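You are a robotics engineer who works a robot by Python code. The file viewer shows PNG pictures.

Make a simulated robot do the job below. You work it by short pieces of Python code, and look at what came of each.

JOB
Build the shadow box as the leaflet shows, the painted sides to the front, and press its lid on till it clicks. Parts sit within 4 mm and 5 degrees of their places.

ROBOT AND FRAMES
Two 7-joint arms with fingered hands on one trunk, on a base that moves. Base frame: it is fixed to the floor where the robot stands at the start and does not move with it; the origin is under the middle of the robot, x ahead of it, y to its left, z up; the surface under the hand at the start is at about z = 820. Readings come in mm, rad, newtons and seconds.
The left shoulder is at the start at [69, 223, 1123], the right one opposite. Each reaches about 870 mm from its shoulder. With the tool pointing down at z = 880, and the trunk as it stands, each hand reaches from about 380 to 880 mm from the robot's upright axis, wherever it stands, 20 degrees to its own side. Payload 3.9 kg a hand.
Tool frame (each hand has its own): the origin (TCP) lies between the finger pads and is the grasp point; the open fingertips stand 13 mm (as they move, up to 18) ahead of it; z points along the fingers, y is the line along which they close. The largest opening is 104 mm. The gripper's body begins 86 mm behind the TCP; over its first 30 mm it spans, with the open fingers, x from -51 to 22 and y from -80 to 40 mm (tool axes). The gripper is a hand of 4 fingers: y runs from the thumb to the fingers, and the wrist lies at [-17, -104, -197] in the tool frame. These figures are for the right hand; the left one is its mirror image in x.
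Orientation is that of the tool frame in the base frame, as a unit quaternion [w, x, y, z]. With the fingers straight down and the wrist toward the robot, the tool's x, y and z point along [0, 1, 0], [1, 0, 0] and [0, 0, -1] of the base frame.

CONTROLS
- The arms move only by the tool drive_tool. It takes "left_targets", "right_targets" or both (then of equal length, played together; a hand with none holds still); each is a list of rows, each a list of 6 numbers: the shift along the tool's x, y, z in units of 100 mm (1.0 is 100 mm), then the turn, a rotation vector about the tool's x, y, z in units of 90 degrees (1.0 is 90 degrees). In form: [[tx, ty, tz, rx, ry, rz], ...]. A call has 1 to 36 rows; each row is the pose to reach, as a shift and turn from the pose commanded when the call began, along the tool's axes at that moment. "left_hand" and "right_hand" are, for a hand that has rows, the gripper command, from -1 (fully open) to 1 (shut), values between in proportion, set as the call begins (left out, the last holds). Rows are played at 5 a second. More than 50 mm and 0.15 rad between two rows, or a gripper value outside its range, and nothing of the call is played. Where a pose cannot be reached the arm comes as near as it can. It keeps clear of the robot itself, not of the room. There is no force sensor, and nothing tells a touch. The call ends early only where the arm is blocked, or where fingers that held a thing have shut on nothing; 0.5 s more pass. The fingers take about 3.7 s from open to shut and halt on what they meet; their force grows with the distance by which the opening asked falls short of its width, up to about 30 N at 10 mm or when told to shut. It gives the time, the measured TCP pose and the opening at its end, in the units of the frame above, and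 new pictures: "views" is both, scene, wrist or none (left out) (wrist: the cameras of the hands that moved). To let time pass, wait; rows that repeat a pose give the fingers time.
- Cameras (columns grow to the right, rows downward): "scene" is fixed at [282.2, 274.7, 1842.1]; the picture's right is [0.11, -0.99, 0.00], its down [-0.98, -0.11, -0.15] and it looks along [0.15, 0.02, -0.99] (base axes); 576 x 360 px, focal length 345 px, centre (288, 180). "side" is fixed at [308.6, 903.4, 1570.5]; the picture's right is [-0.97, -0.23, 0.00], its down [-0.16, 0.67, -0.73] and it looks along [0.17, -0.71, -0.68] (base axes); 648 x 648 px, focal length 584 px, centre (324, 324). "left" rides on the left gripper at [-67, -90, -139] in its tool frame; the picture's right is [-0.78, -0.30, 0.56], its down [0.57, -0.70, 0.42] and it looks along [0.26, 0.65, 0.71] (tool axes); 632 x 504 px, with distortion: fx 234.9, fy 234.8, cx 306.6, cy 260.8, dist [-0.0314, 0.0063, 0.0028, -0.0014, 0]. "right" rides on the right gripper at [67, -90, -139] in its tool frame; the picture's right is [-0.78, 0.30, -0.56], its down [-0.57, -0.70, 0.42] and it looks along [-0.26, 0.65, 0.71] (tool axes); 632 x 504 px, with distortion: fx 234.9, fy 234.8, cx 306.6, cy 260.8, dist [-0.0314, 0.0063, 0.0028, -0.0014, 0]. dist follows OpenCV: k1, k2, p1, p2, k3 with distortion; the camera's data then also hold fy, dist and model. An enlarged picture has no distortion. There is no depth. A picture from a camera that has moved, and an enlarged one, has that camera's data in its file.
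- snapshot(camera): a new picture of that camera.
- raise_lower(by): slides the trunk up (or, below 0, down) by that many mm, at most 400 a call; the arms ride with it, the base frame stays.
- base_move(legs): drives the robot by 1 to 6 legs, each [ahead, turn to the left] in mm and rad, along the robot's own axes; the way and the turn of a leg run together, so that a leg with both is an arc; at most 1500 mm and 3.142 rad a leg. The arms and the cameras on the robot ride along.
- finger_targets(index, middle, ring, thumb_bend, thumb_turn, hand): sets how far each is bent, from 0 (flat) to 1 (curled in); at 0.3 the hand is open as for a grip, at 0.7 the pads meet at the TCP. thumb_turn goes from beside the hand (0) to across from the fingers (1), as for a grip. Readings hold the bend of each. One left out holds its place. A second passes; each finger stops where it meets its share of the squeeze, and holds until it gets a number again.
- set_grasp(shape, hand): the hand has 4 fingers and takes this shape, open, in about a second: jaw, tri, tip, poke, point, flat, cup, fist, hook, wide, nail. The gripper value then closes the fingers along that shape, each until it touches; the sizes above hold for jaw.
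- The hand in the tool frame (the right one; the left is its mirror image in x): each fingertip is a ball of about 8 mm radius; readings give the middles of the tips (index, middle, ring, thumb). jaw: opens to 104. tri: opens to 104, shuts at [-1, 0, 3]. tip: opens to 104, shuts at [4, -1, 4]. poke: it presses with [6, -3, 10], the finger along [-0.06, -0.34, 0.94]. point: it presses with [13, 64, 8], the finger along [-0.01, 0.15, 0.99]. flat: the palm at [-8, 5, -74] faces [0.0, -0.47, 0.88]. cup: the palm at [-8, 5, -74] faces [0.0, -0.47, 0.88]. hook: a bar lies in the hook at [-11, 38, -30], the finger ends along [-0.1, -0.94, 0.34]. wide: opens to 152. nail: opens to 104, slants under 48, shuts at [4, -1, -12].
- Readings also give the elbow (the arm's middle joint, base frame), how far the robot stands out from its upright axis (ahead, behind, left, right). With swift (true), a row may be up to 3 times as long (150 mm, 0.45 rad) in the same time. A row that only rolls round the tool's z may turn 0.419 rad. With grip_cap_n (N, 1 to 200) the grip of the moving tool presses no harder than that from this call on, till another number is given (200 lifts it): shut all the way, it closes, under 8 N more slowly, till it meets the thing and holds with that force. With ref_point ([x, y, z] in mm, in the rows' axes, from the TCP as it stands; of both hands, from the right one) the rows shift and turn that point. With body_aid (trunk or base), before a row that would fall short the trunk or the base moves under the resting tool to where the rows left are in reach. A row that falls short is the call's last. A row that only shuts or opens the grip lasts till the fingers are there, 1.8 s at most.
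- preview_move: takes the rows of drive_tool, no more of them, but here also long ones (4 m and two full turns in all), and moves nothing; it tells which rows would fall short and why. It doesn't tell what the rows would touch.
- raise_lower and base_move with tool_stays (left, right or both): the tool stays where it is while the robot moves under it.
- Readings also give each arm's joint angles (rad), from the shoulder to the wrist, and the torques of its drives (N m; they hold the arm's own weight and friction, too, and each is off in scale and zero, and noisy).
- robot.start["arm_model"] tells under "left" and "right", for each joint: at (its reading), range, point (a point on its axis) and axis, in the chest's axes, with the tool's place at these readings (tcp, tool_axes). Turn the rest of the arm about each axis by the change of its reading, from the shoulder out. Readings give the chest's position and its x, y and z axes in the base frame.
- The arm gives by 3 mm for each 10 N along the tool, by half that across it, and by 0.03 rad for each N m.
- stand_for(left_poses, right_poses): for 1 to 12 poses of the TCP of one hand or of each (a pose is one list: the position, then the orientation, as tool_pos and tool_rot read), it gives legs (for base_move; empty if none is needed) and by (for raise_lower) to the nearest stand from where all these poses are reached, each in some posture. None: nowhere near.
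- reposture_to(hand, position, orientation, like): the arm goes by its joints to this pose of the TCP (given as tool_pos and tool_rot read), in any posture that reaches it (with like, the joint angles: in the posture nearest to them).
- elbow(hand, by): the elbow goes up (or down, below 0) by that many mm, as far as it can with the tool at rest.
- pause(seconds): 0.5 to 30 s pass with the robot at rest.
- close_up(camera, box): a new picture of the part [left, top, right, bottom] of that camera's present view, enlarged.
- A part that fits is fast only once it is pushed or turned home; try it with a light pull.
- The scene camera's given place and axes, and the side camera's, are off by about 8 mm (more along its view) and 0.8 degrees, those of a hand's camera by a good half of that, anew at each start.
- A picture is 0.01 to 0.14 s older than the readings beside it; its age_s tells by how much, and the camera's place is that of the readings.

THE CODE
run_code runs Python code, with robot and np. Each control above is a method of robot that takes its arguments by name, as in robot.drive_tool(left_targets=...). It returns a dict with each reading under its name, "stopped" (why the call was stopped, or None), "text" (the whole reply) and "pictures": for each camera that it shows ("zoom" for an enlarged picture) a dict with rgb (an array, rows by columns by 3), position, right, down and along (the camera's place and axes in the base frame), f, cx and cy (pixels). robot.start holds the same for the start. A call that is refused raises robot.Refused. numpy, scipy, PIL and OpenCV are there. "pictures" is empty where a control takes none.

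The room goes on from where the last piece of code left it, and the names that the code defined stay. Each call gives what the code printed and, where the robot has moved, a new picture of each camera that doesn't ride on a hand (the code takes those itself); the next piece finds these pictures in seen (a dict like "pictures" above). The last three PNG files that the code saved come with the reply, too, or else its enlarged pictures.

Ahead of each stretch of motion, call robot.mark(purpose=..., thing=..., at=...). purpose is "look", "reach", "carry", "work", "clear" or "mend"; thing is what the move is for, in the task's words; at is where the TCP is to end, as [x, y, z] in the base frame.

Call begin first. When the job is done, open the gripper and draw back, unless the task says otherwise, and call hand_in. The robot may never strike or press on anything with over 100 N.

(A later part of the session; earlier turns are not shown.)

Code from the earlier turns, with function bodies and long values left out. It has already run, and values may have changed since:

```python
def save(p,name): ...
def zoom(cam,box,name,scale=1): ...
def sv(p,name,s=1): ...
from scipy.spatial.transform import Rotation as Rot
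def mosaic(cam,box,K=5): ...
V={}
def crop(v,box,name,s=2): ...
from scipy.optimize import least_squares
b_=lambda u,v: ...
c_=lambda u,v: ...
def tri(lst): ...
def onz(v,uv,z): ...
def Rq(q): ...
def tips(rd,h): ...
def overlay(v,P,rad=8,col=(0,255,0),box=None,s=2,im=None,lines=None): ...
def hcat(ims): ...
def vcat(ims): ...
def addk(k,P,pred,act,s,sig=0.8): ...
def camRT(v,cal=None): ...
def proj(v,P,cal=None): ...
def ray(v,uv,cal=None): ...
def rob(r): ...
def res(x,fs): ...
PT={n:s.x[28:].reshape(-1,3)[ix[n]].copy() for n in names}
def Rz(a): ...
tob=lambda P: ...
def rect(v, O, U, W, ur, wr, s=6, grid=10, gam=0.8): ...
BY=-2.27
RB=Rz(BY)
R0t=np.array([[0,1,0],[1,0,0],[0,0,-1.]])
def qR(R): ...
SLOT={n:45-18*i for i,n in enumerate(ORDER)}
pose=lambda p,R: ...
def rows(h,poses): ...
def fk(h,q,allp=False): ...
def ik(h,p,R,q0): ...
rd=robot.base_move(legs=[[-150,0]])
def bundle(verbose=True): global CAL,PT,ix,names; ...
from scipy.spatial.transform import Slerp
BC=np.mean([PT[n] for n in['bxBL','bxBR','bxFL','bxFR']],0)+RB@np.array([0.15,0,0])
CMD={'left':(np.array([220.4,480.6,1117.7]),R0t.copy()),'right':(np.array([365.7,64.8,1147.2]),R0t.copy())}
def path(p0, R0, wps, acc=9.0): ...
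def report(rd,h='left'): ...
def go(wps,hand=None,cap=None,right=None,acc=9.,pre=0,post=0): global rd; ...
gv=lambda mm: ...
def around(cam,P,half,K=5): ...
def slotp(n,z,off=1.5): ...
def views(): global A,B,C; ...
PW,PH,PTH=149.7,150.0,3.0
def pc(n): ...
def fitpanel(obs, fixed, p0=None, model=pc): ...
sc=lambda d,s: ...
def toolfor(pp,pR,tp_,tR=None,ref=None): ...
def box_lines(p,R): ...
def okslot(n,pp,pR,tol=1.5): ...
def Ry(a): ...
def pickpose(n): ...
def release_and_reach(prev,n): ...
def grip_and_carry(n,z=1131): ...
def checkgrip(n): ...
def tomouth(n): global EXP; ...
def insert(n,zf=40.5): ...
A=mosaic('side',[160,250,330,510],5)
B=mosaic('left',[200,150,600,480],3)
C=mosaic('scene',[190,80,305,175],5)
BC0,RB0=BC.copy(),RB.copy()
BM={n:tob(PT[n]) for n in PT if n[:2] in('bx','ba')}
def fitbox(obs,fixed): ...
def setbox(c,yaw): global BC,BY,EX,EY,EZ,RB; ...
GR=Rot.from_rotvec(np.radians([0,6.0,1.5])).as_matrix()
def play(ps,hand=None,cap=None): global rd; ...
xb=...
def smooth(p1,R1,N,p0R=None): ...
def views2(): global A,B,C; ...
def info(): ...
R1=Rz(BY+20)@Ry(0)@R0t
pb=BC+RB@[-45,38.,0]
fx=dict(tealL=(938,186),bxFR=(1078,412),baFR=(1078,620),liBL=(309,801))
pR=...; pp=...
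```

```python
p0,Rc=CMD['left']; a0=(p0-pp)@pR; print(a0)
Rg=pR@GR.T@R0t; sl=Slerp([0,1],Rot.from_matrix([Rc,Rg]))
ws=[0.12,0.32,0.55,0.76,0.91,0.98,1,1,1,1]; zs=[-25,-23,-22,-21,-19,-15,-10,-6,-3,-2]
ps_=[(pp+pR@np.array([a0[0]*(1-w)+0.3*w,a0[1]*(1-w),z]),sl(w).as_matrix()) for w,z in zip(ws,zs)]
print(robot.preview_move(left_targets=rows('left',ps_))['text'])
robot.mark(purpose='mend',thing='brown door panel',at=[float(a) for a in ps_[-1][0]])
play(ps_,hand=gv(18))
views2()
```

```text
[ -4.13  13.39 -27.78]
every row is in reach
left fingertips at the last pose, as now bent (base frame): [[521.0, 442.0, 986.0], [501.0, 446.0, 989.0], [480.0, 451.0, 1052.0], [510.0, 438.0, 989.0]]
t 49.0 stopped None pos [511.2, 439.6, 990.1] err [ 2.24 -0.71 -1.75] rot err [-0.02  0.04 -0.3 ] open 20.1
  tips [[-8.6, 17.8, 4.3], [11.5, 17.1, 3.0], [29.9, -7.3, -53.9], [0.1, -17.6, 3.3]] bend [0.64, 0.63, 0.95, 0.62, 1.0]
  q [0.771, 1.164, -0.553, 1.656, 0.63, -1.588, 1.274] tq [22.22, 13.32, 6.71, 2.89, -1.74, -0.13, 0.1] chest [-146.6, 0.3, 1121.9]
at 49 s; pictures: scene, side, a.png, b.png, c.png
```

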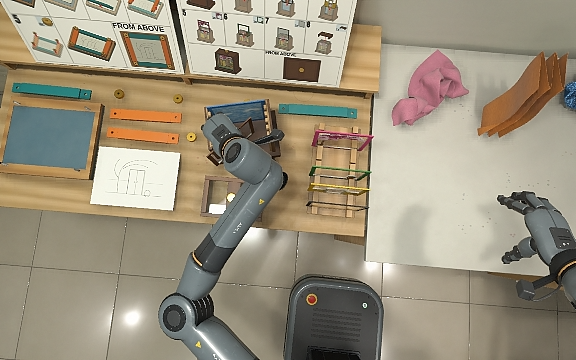

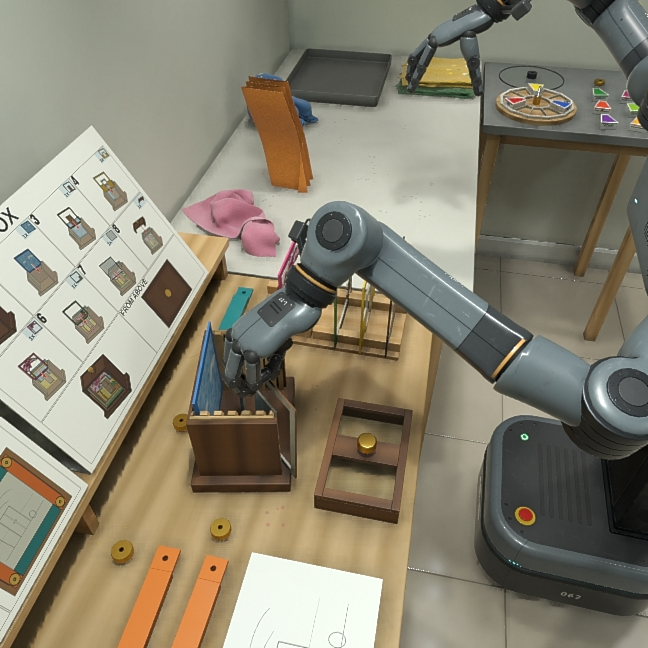

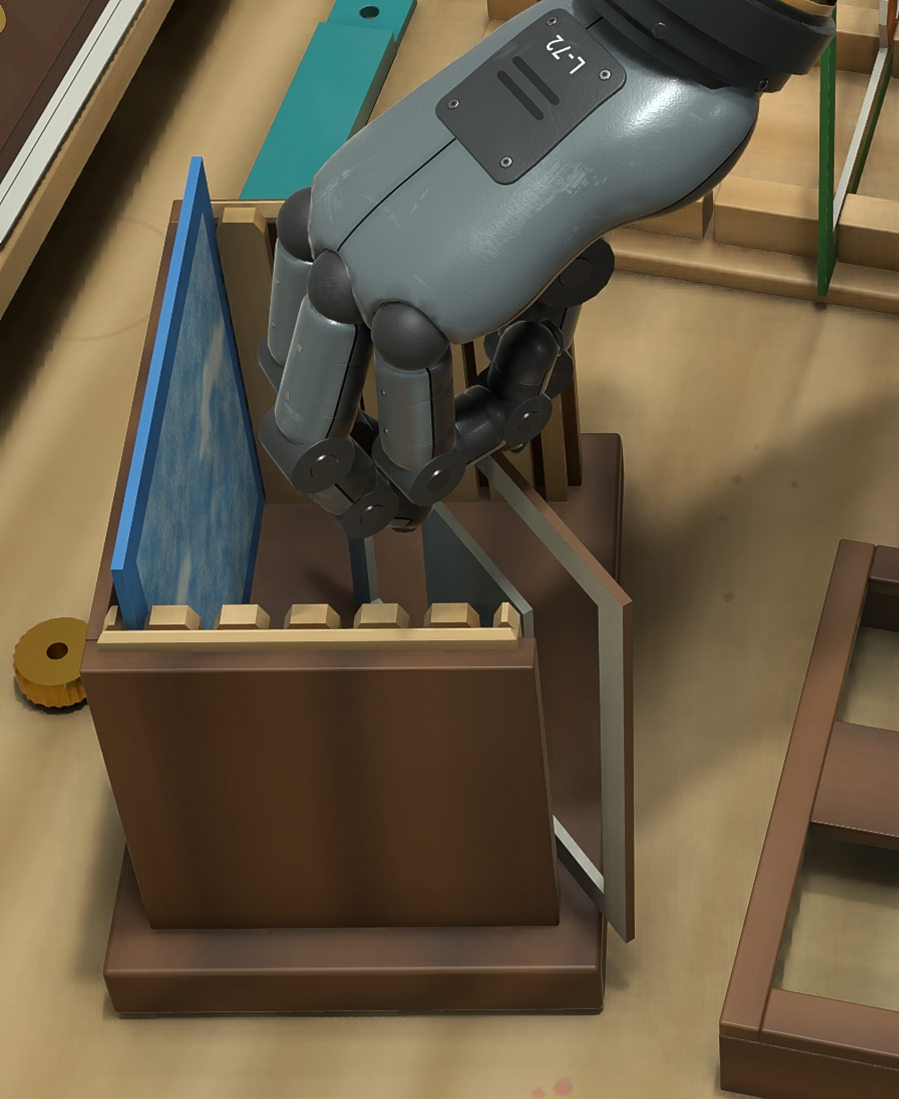

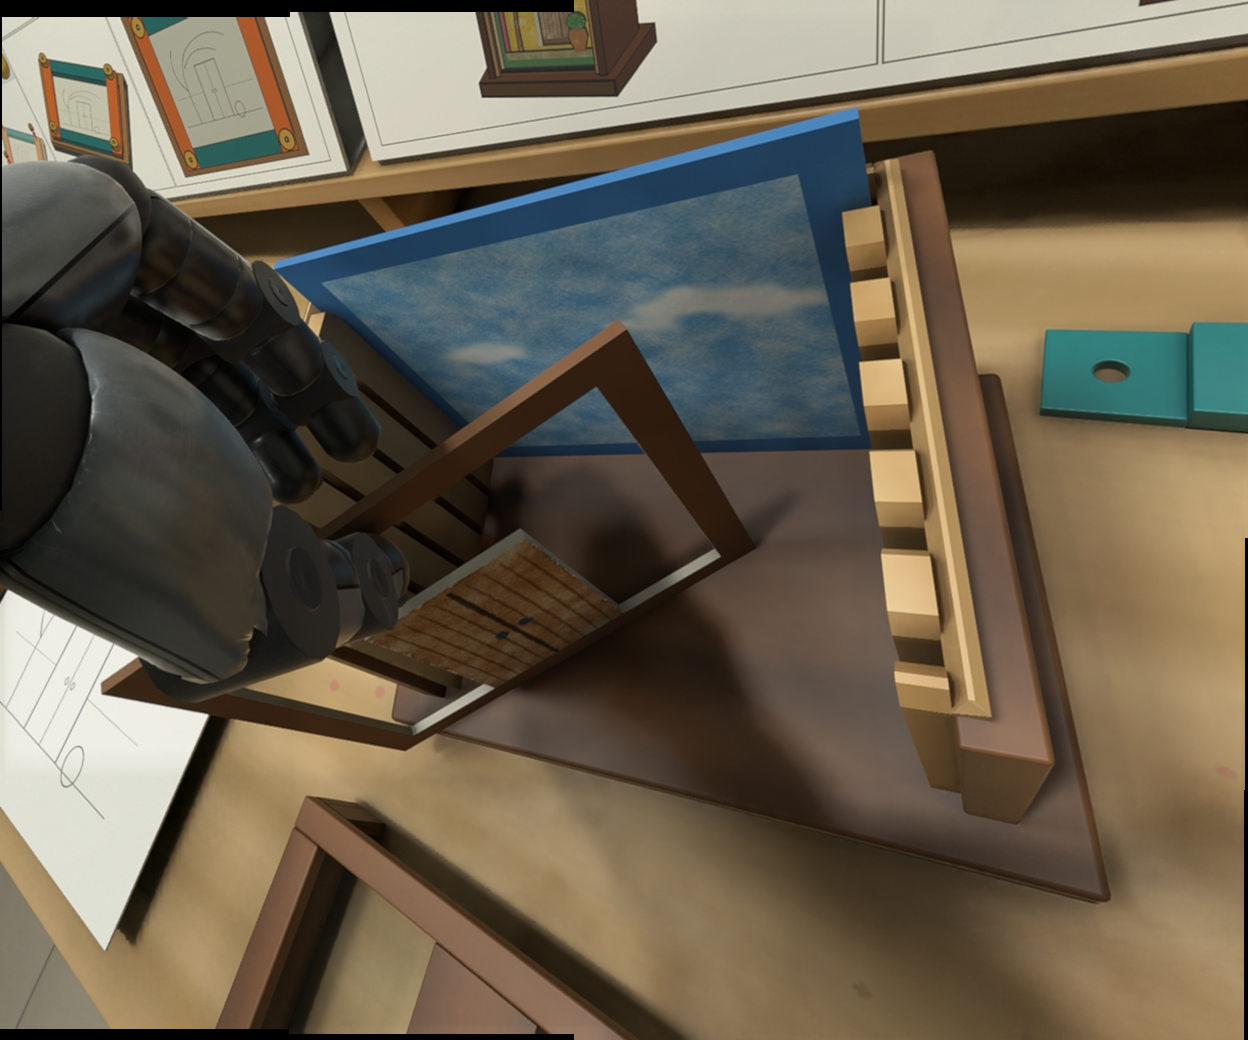

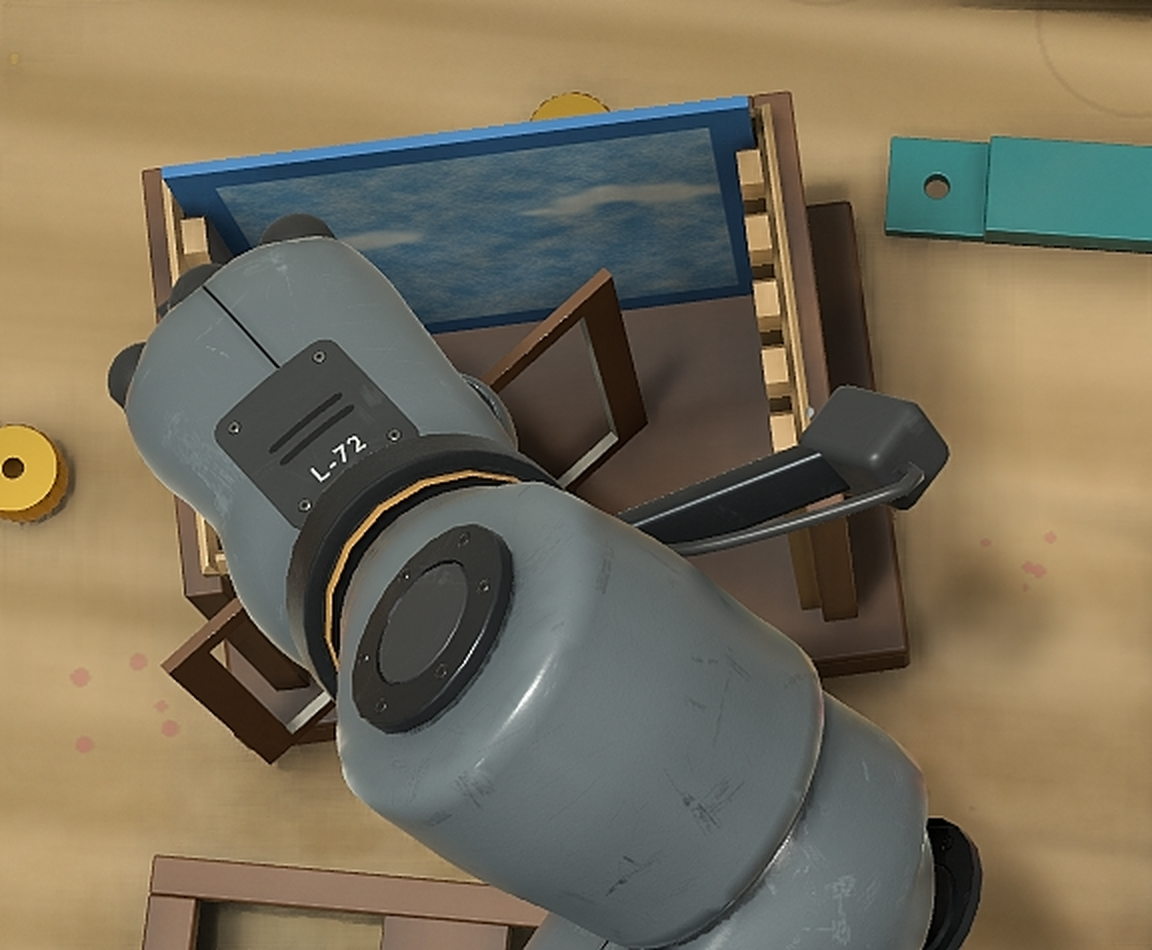

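```python
Z=mosaic('left',[450,180,560,400],6); sv(Z,'a.png')
Z2=mosaic('side',[185,385,295,440],6); crop(Z2,(0,150,650,450),'b.png',2.2)
Z3=mosaic('side',[195,300,295,360],6); sv(Z3,'c.png',1.6)
```

```text
at 49 s; pictures: a.png, b.png, c.png
```

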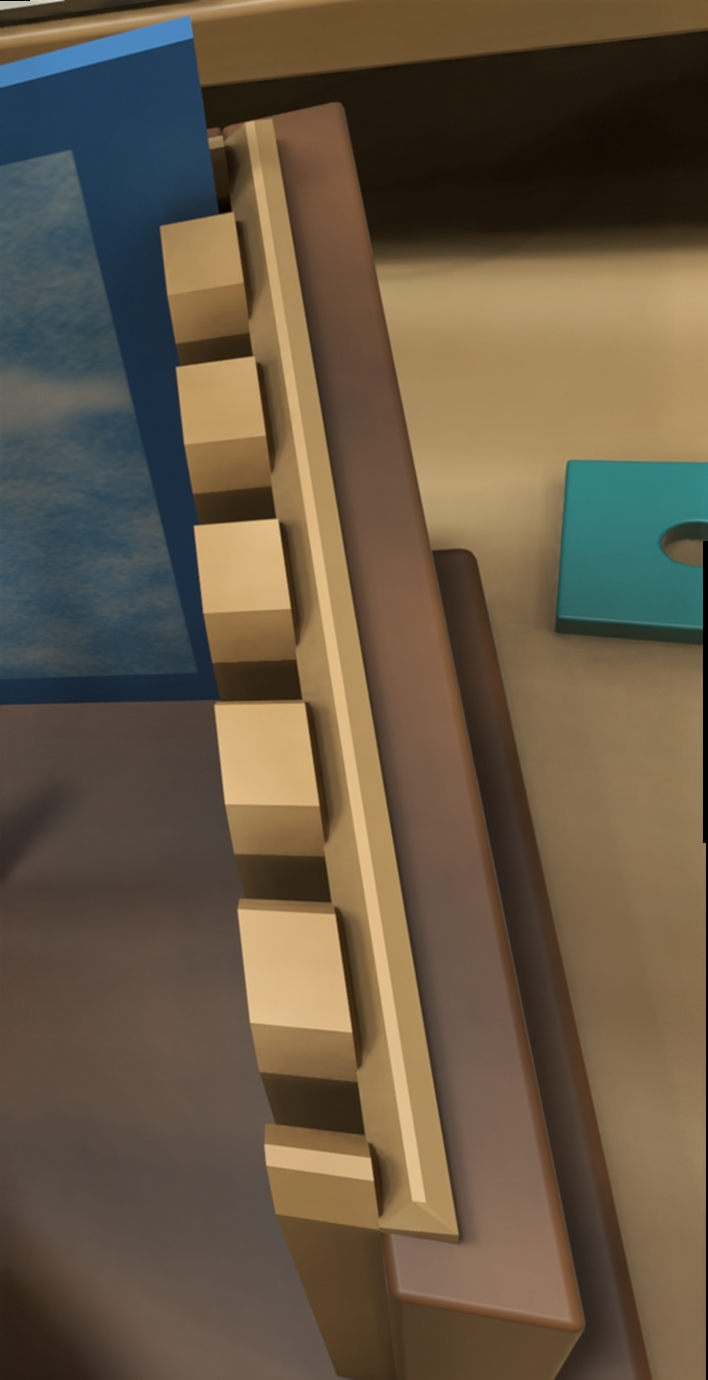

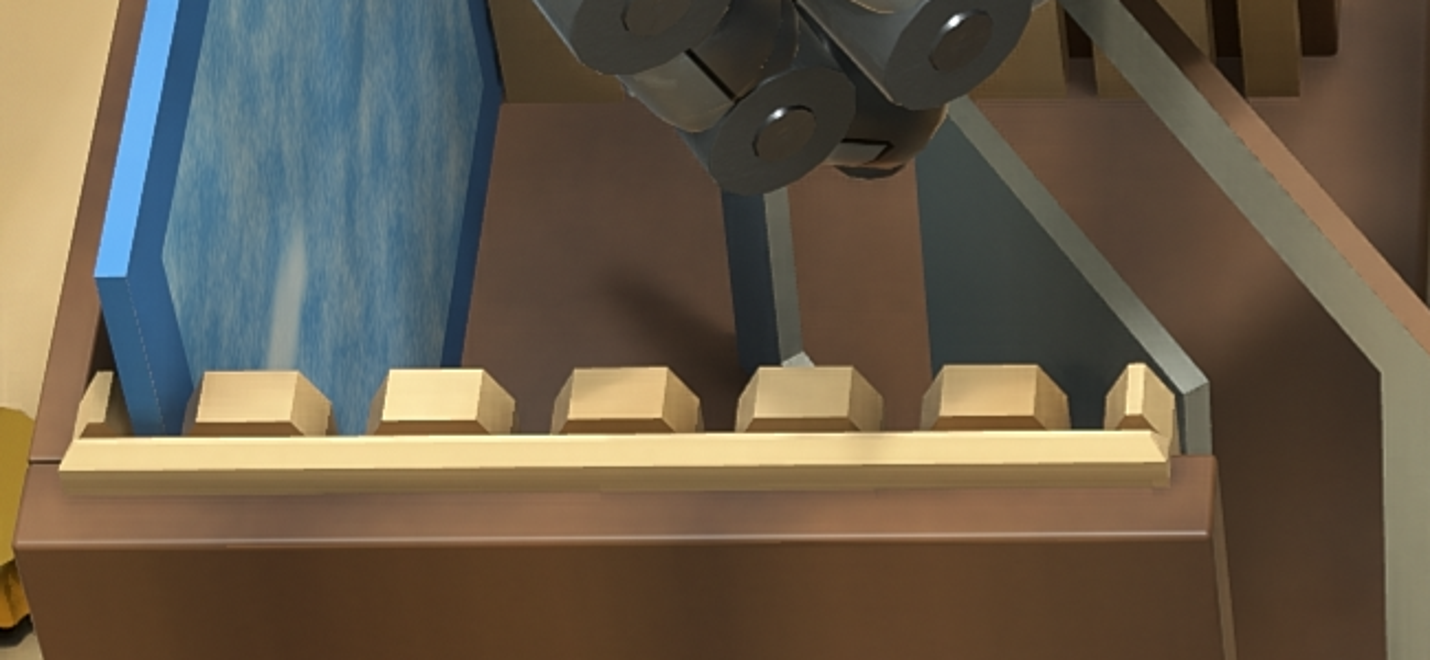

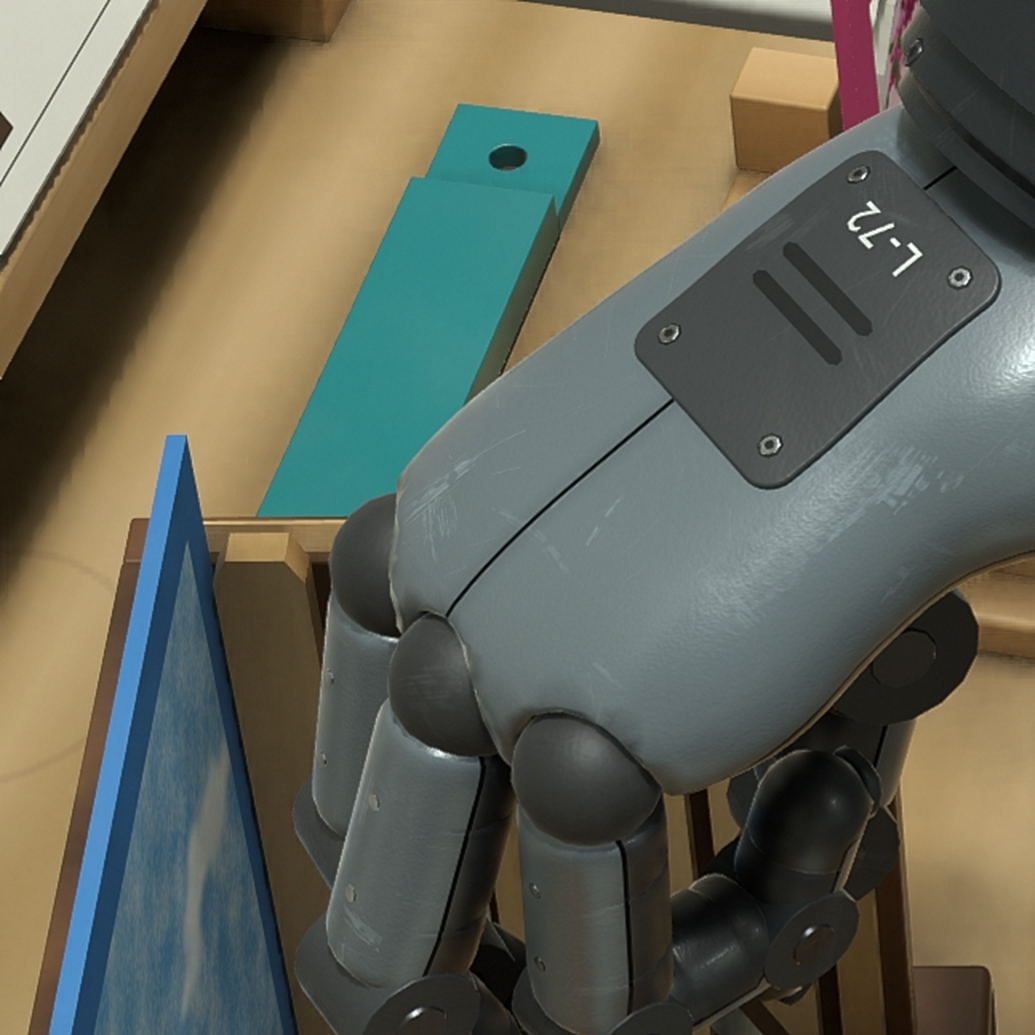

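```python
def Rx(a): return Rot.from_euler('x',a,degrees=True).as_matrix()
setbox(xb[:3],np.degrees(xb[5]))
go([],hand=1,cap=25,pre=1)
ROLL=2.5
def entry(n,zlow,off,roll=ROLL):
    R=RB@Rx(roll); return BC+RB@[SLOT[n],-PW/2+off,zlow]-R@[0,-PW/2,-PH],R
def hoverpose(n,z=16):
    o,R=entry(n,z,1.2); return o+R@[-0.5,0.5,-1.2],R@GR.T@R0t
p0,Rc=CMD['left']; h,Rh=hoverpose('brown')
robot.mark(purpose='mend',thing='brown door panel',at=[float(a) for a in h])
up=p0-pR[:,0]*6; up[2]=1146
go([(up,Rc,(22,25),22),(h,Rh,0,11)],acc=5)
def views3():
    views(); sv(A,'a.png'); sv(B,'b.png'); sv(C,'c.png',1.5)
views3()
```

```text
rows 1
t 50.7 stopped None pos [511.1, 439.6, 990.0] err [ 2.14 -0.71 -1.85] rot err [-0.02  0.04 -0.3 ] open 0.1
  tips [[-7.7, 7.0, 3.1], [11.4, 4.5, 3.3], [30.9, -7.4, -57.8], [0.3, -8.1, 2.1]] bend [0.71, 0.71, 0.98, 0.69, 1.0]
  q [0.771, 1.164, -0.553, 1.656, 0.63, -1.588, 1.274] tq [21.91, 14.54, 6.89, 3.28, -1.88, -0.04, 0.12] chest [-146.7, 0.3, 1121.9]
rows 17
t 54.6 stopped None pos [577.4, 420.6, 1133.2] err [ 1.99 -0.12 -0.81] rot err [-0.24 -0.23 -0.08] open 0.1
  tips [[-7.7, 7.0, 3.1], [11.4, 4.5, 3.3], [30.1, -4.6, -64.0], [0.3, -7.4, 2.0]] bend [0.71, 0.71, 1.0, 0.69, 1.0]
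  q [1.175, 1.077, -0.518, 1.272, 0.93, -1.436, 0.456] tq [24.84, 12.65, 5.97, 4.55, -1.5, 0.36, 0.14] chest [-146.6, 0.4, 1122.8]
at 55 s; pictures: scene, side, a.png, b.png, c.png
```

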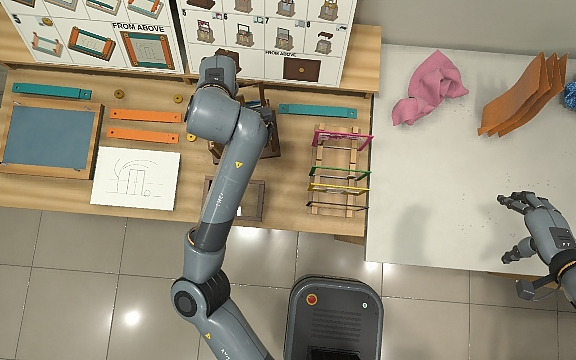

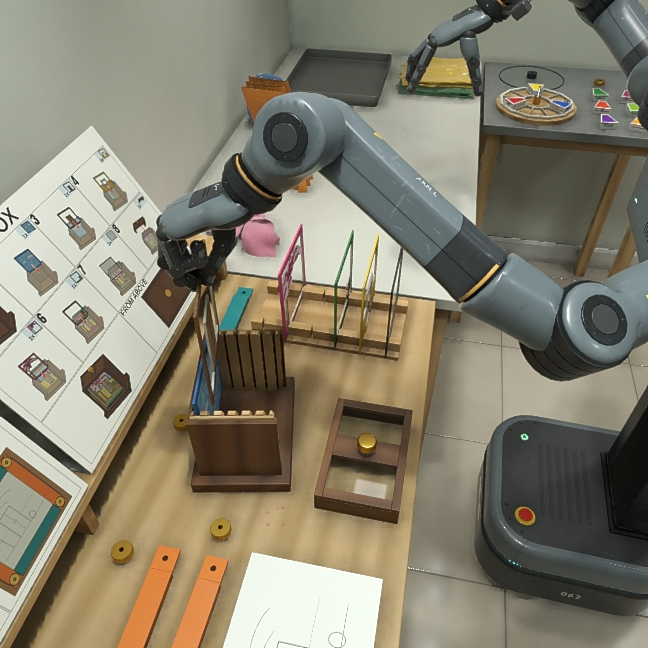

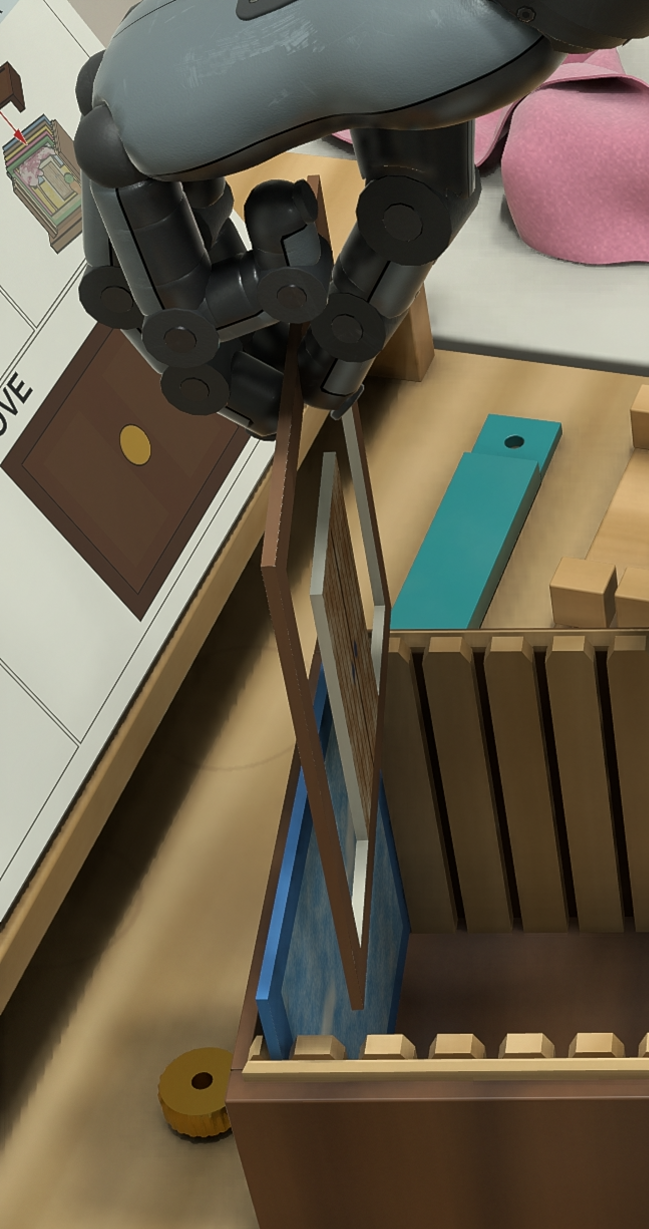

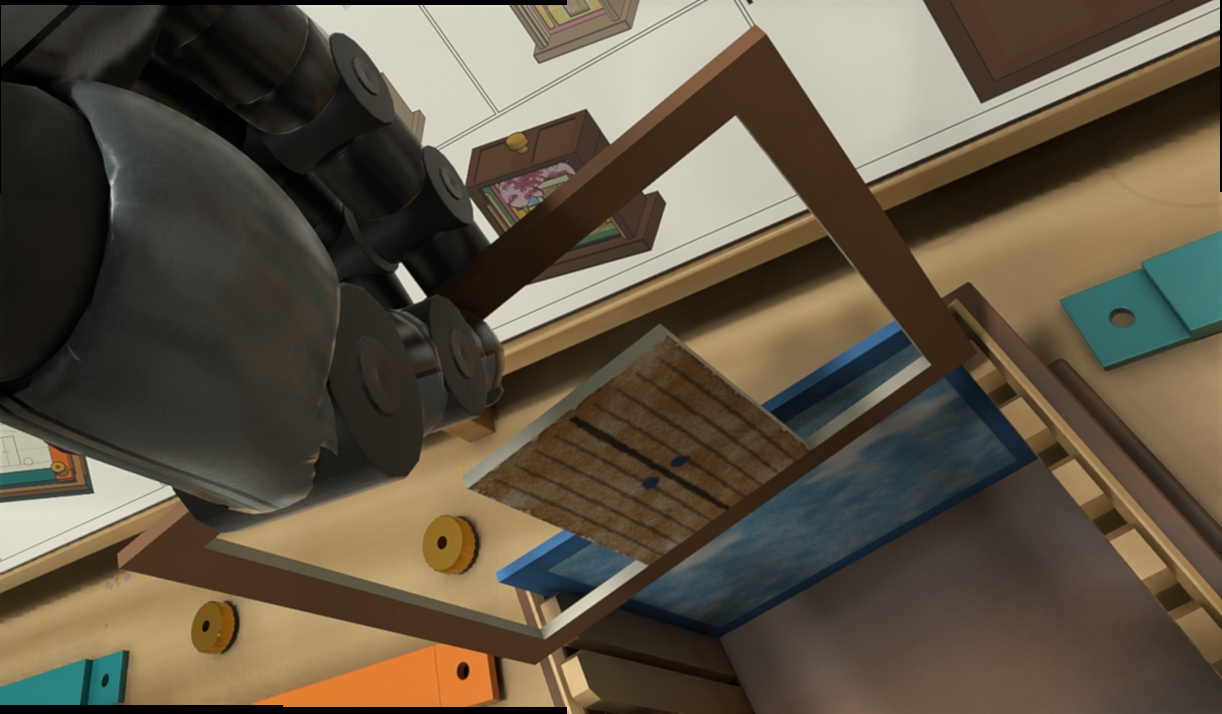

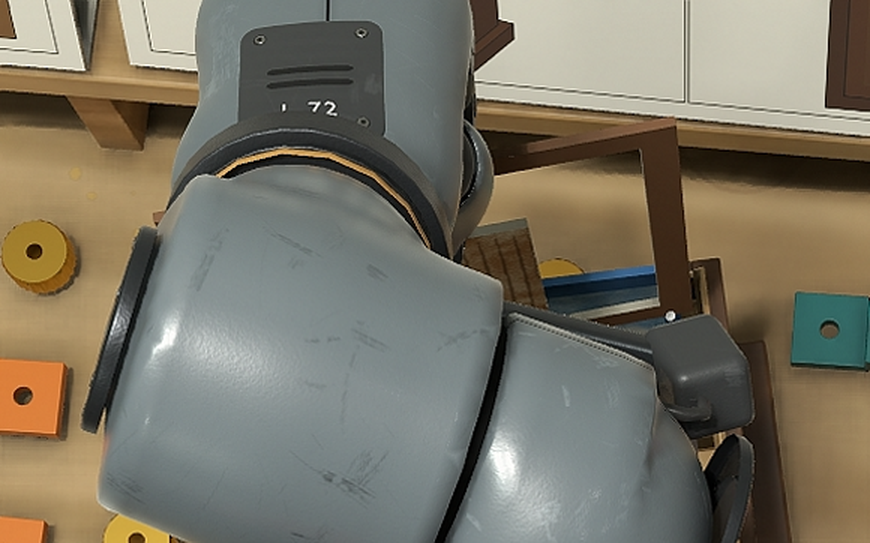

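```python
from scipy.ndimage import map_coordinates, gaussian_filter
fx=dict(tealL=(1122,318),bxBR=(969,282),lfBL=(981,102),nutC=(442,542),or1=(463,671))
pp,pR=fitpanel([(A,dict(TLb=(261,566),TLf=(276,567),BLf=(364,1009),BLb=(351,1009),BRf=(391,617),TRb=(307,176),TRf=(319,176))),(B,dict(TRf=(768,37),TRb=(756,25),BRf=(978,352),BLf=(536,664),TLf=(119,568))),(C,sc(dict(TRf=(676,126),TRb=(673,117)),1.5))],fx)
def edgepts(v,a,b,rng,step=5):
    if 'sm' not in v: v['sm']=[gaussian_filter(np.sqrt(v['rgb'][...,c].astype(float)/255)*255,0.8) for c in range(3)]
    ua,ub=proj(v,a),proj(v,b); L=np.linalg.norm(ub-ua); n=max(3,int(L/step)); t=np.linspace(0.12,0.88,n) if L<80 else np.linspace(0.02,0.98,n)
    d=(ub-ua)/L; nn=np.array([-d[1],d[0]]); U=ua+t[:,None]*(ub-ua); s=np.arange(-rng-1,rng+1.01,0.25)
    X=U[:,None,:]+s[None,:,None]*nn-0.5
    I=np.stack([np.mean([map_coordinates(c,[X[...,1]+k*d[1],X[...,0]+k*d[0]],order=1,mode='nearest') for k in(-2,-1,0,1,2)],0) for c in v['sm']],-1)
    G=np.linalg.norm(I[:,6:]-I[:,:-6],axis=-1); ss=s[3:-3]; j=G.argmax(1); ok=(j>0)&(j<len(ss)-1)&(G.max(1)>4)
    return (U+ss[j][:,None]*nn)[ok]
def linres(v,a,b,pts):
    ua,ub=proj(v,np.array([a,b])); d=(ub-ua)/np.linalg.norm(ub-ua); return (pts-ua)@np.array([-d[1],d[0]])
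def edgefit(segf,x0,prior,rngs=(4,2.5,2)):
    x=np.array(x0,float)
    for rng in rngs:
        pts=[edgepts(v,a,b,rng) for v,a,b in segf(x)]
        def f(x): 
            return np.concatenate([prior(x)]+[(lambda r:np.sign(r)*np.sqrt(np.log1p((r/0.5)**2)))(linres(v,a,b,p)) for (v,a,b),p in zip(segf(x),pts) if len(p)])
        x=least_squares(f,x,x_scale='jac',max_nfev=15).x
    return x,[(len(p),np.median(linres(v,a,b,p)) if len(p) else np.nan) for (v,a,b),p in zip(segf(x),pts)]
RG=np.array([4.7,69.6,75.7,6.3])
def ribsegs(c,R,g,xs=(36,18,0,-18,-36),sides=(1,-1)):
    out=[]
    for x in xs:
        for s in sides:
            q=[c+R@[x+a*g[0],s*g[k],g[3]] for a,k in((1,1),(-1,1),(-1,2),(1,2))]
            out+=[(q[i],q[(i+1)%4]) for i in range(4)]
    return out
def mouths(n,pp,pR,name='a.png'):
    ims=[]
    for v in (A,B):
        row=[]
        for s in (1,-1):
            u=proj(v,BC+RB@[SLOT[n],s*73,8]); bx=(int(u[0]-90),int(u[1]-75),int(u[0]+90),int(u[1]+75))
            row.append(overlay(v,[],box=bx,s=3.5,lines=box_lines(pp,pR)+ribsegs(BC,RB,RG)))
        ims.append(hcat(row))
    sv(vcat(ims),name)
# rib geometry from the unobstructed earlier views
def segf(x):
    c=BC0+np.r_[x[0],x[1],0]; R=Rz(x[2])
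    return [(V[k],a,b) for k in('si1','sc1','l0','r1') for a,b in ribsegs(c,R,x[3:7])]
x,st=edgefit(segf,np.r_[0,0,-2.27,RG],lambda x:np.zeros(1)); print(x); RG=x[3:7].copy()
mouths('brown',pp,pR)
```

```text
res [ 0.35  0.42 -0.69 -1.37 -0.41  1.33  0.57  2.12  0.46 -7.6   1.15  0.61  1.04  0.03 -0.77 -2.11 -0.06  0.07 -0.35  0.65 -0.4  -0.65  0.8   0.77
  1.06 -1.01  1.68 -1.54 -0.25 -2.32  1.25  1.9   1.28  0.37 -0.27  0.28 -0.58 -0.03] adj [-0.55  0.57  0.93] [0.04 0.12 0.04]
rot in box frame [ 1.46 -0.21  4.46] origin [ 28.14  -3.63 170.78]
bottom L [22.72 74.79 22.72] bottom R [ 34.37 -74.4   18.94]
origin in tool [ 1.4   1.89 -2.59] rot vs tool [-0.81  5.87  6.02]
[ 0.43 -0.04 -2.29  4.62 69.62 75.84  5.89]
at 55 s; pictures: a.png
```

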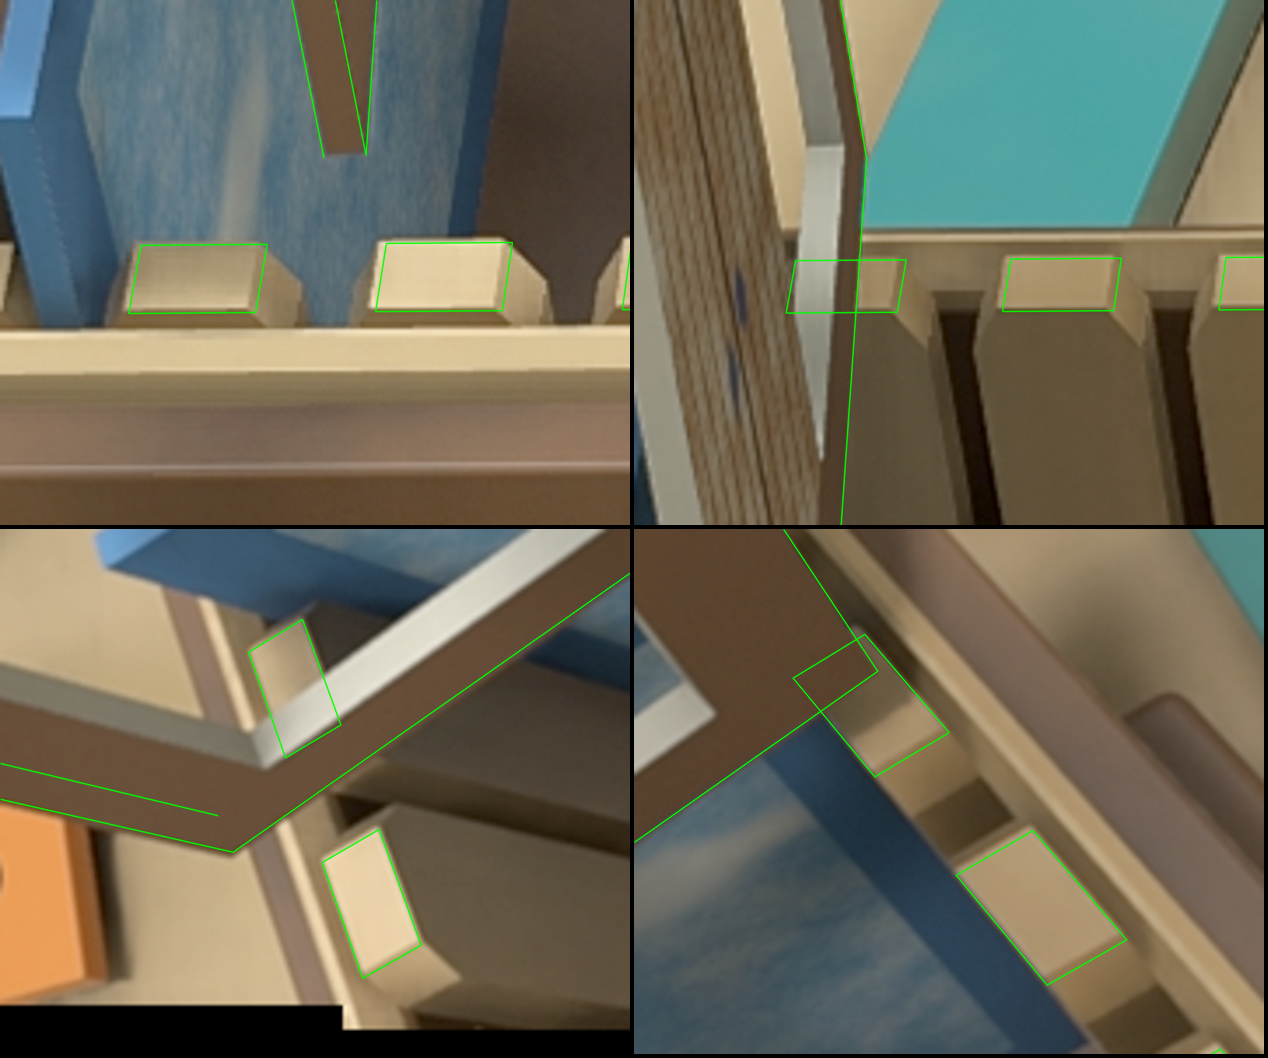

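```python
def segf(x):
    c=BC+np.r_[x[0],x[1],0]; R=Rz(x[2])
    return [(A,a,b) for a,b in ribsegs(c,R,RG,xs=(36,18,0,-18,-36),sides=(1,))+ribsegs(c,R,RG,xs=(18,0,-18),sides=(-1,))]
x,st=edgefit(segf,np.r_[0,0,BY],lambda x:np.zeros(1)); print(x)
dl=RB.T@np.r_[x[0],x[1],0]
for k in BM: BM[k]=BM[k]-[0.43,0,0]
setbox(BC+np.r_[x[0],x[1],0],x[2]); print(BC,BY)
def refine(n,fx,dims=False):
    global pp,pR
    xs=[x for x in(36,18,0,-18,-36) if x<SLOT[n]] or [-36]
    def segf(x):
        B['adj']=x[6:12].copy(); R=pR@Rot.from_rotvec(x[3:6]).as_matrix(); sc_=np.array([1,1+x[12]/PW,1+x[13]/PH])
        c=lambda k:pp+x[:3]+R@(pc(k)*sc_)
        S=[(A,c(a),c(b)) for a,b in[('TLb','BLb'),('BLb','BLf'),('BLf','BRf'),('TLb','TLf'),('TRf','BRf'),('TLb','TRb'),('TRb','TRf')]]
        S+=[(B,c(a),c(b)) for a,b in[('TRf','BRf'),('BLf','BRf'),('TLf','BLf'),('TLb','TRb'),('TRb','TRf'),('TLb','TLf')]]
        S+=[(C,c(a),c(b)) for a,b in[('TRf','BRf')]]
        return S+[(B,a,b) for a,b in ribsegs(BC,RB,RG,xs=xs[:3])]
    def prior(x):
        B['adj']=x[6:12].copy()
        return np.concatenate([x[6:12]/np.array([1,1,1,.003,.003,.003]),x[12:]/(1 if dims else 1e-3)]+[(proj(B,PT[k])-uv)/1.5 for k,uv in fx.items()])
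    x,st=edgefit(segf,np.r_[np.zeros(6),B['adj'],0,0],prior)
    pp,pR=pp+x[:3],pR@Rot.from_rotvec(x[3:6]).as_matrix()
    print('edge medians',np.array([s[1] for s in st[:14]]),'dims',x[12:],'adj',x[6:9])
    print('REFINED euler zyx',Rot.from_matrix(RB.T@pR).as_euler('ZYX',degrees=True),'bottom L',tob(pp+pR@[0,PW/2,-PH]),'bottom R',tob(pp+pR@[0,-PW/2,-PH]))
    print('origin in tool',(pp-CMD['left'][0])@CMD['left'][1],'rot vs tool',np.degrees(Rot.from_matrix((CMD['left'][1]@R0t).T@pR).as_rotvec()))
refine('brown',fx,True); refine('brown',fx)
mouths('brown',pp,pR)
```

```text
[ 0.68 -0.18 13.65]
[549.19 419.01 966.07] 13.647476462146063
edge medians [-0.24  0.01 -0.26  0.4   0.01  0.01 -0.26 -0.01  0.   -0.02  0.02 -0.12  0.56  0.27] dims [ 0.  -0.1] adj [-0.92  1.11  1.14]
REFINED euler zyx [ 4.47 -0.19  1.35] bottom L [22.01 75.05 22.86] bottom R [ 33.67 -74.15  19.33]
origin in tool [ 1.6   2.01 -2.84] rot vs tool [-0.91  5.94  6.03]
edge medians [-0.25 -0.26 -0.21  0.56 -0.01  0.01 -0.02  0.02 -0.   -0.   -0.01 -0.12  0.5   0.27] dims [-0. -0.] adj [-0.92  1.17  1.18]
REFINED euler zyx [ 4.47 -0.2   1.35] bottom L [22.02 75.06 22.91] bottom R [ 33.69 -74.14  19.37]
origin in tool [ 1.6   2.   -2.89] rot vs tool [-0.9   5.94  6.03]
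at 55 s; pictures: a.png
```

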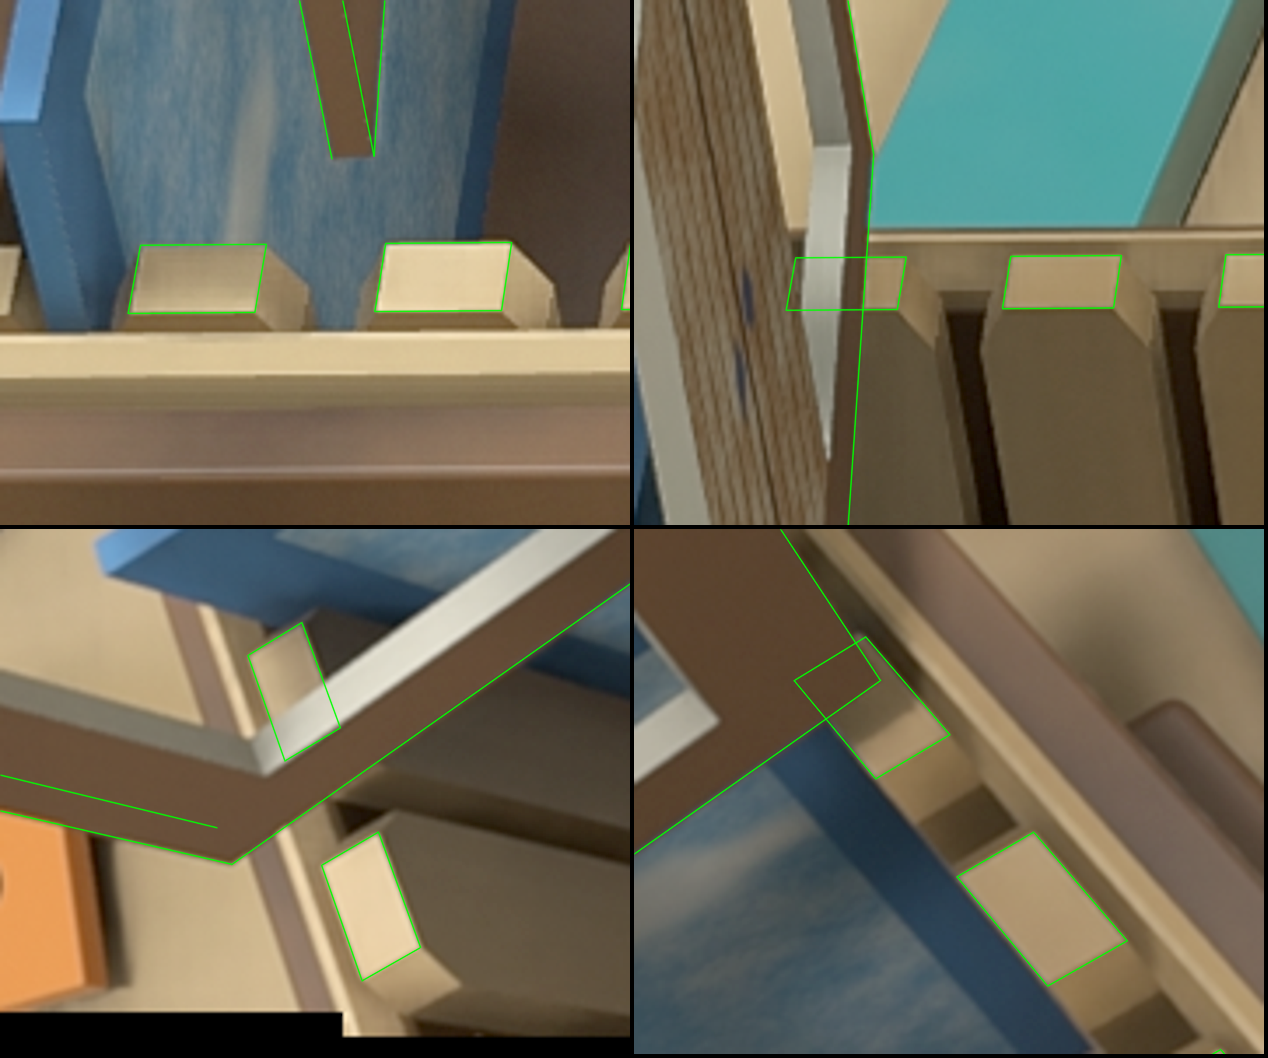

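```python
def refine(n,fx={},rngs=(4,2.5,2),sig=1.0):
    global pp,pR
    xs=[x for x in(36,18,0,-18,-36) if x<SLOT[n]]
    if len(xs)<1: xs=[-36]
    a0=B['adj'].copy() if not fx else np.zeros(6)
    def segf(x):
        B['adj']=x[6:12].copy(); R=pR@Rot.from_rotvec(x[3:6]).as_matrix()
        c=lambda k:pp+x[:3]+R@pc(k)
        S=[(A,c(a),c(b)) for a,b in[('TLb','BLb'),('BLb','BLf'),('BLf','BRf'),('TLb','TLf'),('TRf','BRf'),('TLb','TRb'),('TRb','TRf')]]
        S+=[(B,c(a),c(b)) for a,b in[('TRf','BRf'),('BLf','BRf'),('TLf','BLf'),('TLb','TRb'),('TRb','TRf'),('TLb','TLf')]]
        S+=[(C,c(a),c(b)) for a,b in[('TRf','BRf')]]
        return S+[(B,a,b) for a,b in ribsegs(BC,RB,RG,xs=xs[:3])]
    def prior(x):
        B['adj']=x[6:12].copy()
        return np.concatenate([(x[6:12]-a0)/np.array([1,1,1,.003,.003,.003])/sig]+[(proj(B,PT[k])-uv)/1.5 for k,uv in fx.items()])
    x,st=edgefit(segf,np.r_[np.zeros(6),B['adj']],prior,rngs)
    pp,pR=pp+x[:3],pR@Rot.from_rotvec(x[3:6]).as_matrix()
    print('edge medians',np.array([s[1] for s in st[:14]]),'adj',x[6:9])
    print('REFINED euler zyx',Rot.from_matrix(RB.T@pR).as_euler('ZYX',degrees=True),'bottom L',tob(pp+pR@[0,PW/2,-PH]),'bottom R',tob(pp+pR@[0,-PW/2,-PH]))
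    print('origin in tool',(pp-CMD['left'][0])@CMD['left'][1],'rot vs tool',np.degrees(Rot.from_matrix((CMD['left'][1]@R0t).T@pR).as_rotvec()))
def views():
    global A,B,C
    p=CMD['left'][0]
    Q=[p+[0,y,z] for y in(-80,80) for z in(5,-175)]
    A=around('side',Q,30,5); B=mosaic('left',[270,215,570,440],4); C=around('scene',Q,18,5)
def movepanel(n,targets,track=True):
    """targets: list of (origin,R) of the panel, one per row"""
    global pp,pR
    p0,Rc=CMD['left']; Rcam,pcam=camRT(B)
    ps=[toolfor(pp,pR,o,R) for o,R in targets]
    play(ps); p1,R1=CMD['left']; D=R1@Rc.T
    pp,pR=targets[-1]
    views(); Rn,pn=camRT(B)
    B['adj']=np.r_[p1+D@(pcam-p0)-pn,Rot.from_matrix(D@Rcam@Rn.T).as_rotvec()]
    if track:
        refine(n,rngs=(6,4,2.5,2)); mouths(n,pp,pR)
    sv(hcat([overlay(A,[],box=(100,100,600,1200),s=0.8,lines=box_lines(pp,pR)),overlay(B,[],box=(0,0)+B['rgb'].shape[1::-1],s=0.85,lines=box_lines(pp,pR))]),'b.png')
movepanel('brown',smooth(*entry('brown',7.5,1.2),5,(pp,pR)))
```

```text
t 55.9 stopped None pos [578.1, 418.8, 1121.2] err [ 2.91  0.3  -2.32] rot err [-0.07 -0.24 -0.1 ] open 0.1
  tips [[-7.7, 7.0, 3.1], [11.4, 4.5, 3.3], [30.1, -4.6, -64.0], [0.3, -7.4, 2.0]] bend [0.71, 0.71, 1.0, 0.69, 1.0]
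  q [1.155, 1.096, -0.536, 1.288, 0.979, -1.398, 0.391] tq [25.35, 11.78, 5.53, 3.78, -1.45, 0.35, 0.14] chest [-147.0, -0.2, 1125.0]
edge medians [-0.23  0.24 -0.25 -0.04  0.01 -0.03  0.23 -0.03 -0.01 -0.    0.01 -0.06   nan  0.25] adj [-0.81  1.33  1.47]
REFINED euler zyx [ 0.18 -0.06  2.59] bottom L [26.95 76.57 13.67] bottom R [ 27.42 -72.98   6.92]
origin in tool [ 2.02  1.96 -2.38] rot vs tool [-0.8   5.89  6.21]
at 56 s; pictures: scene, side, a.png, b.png
```

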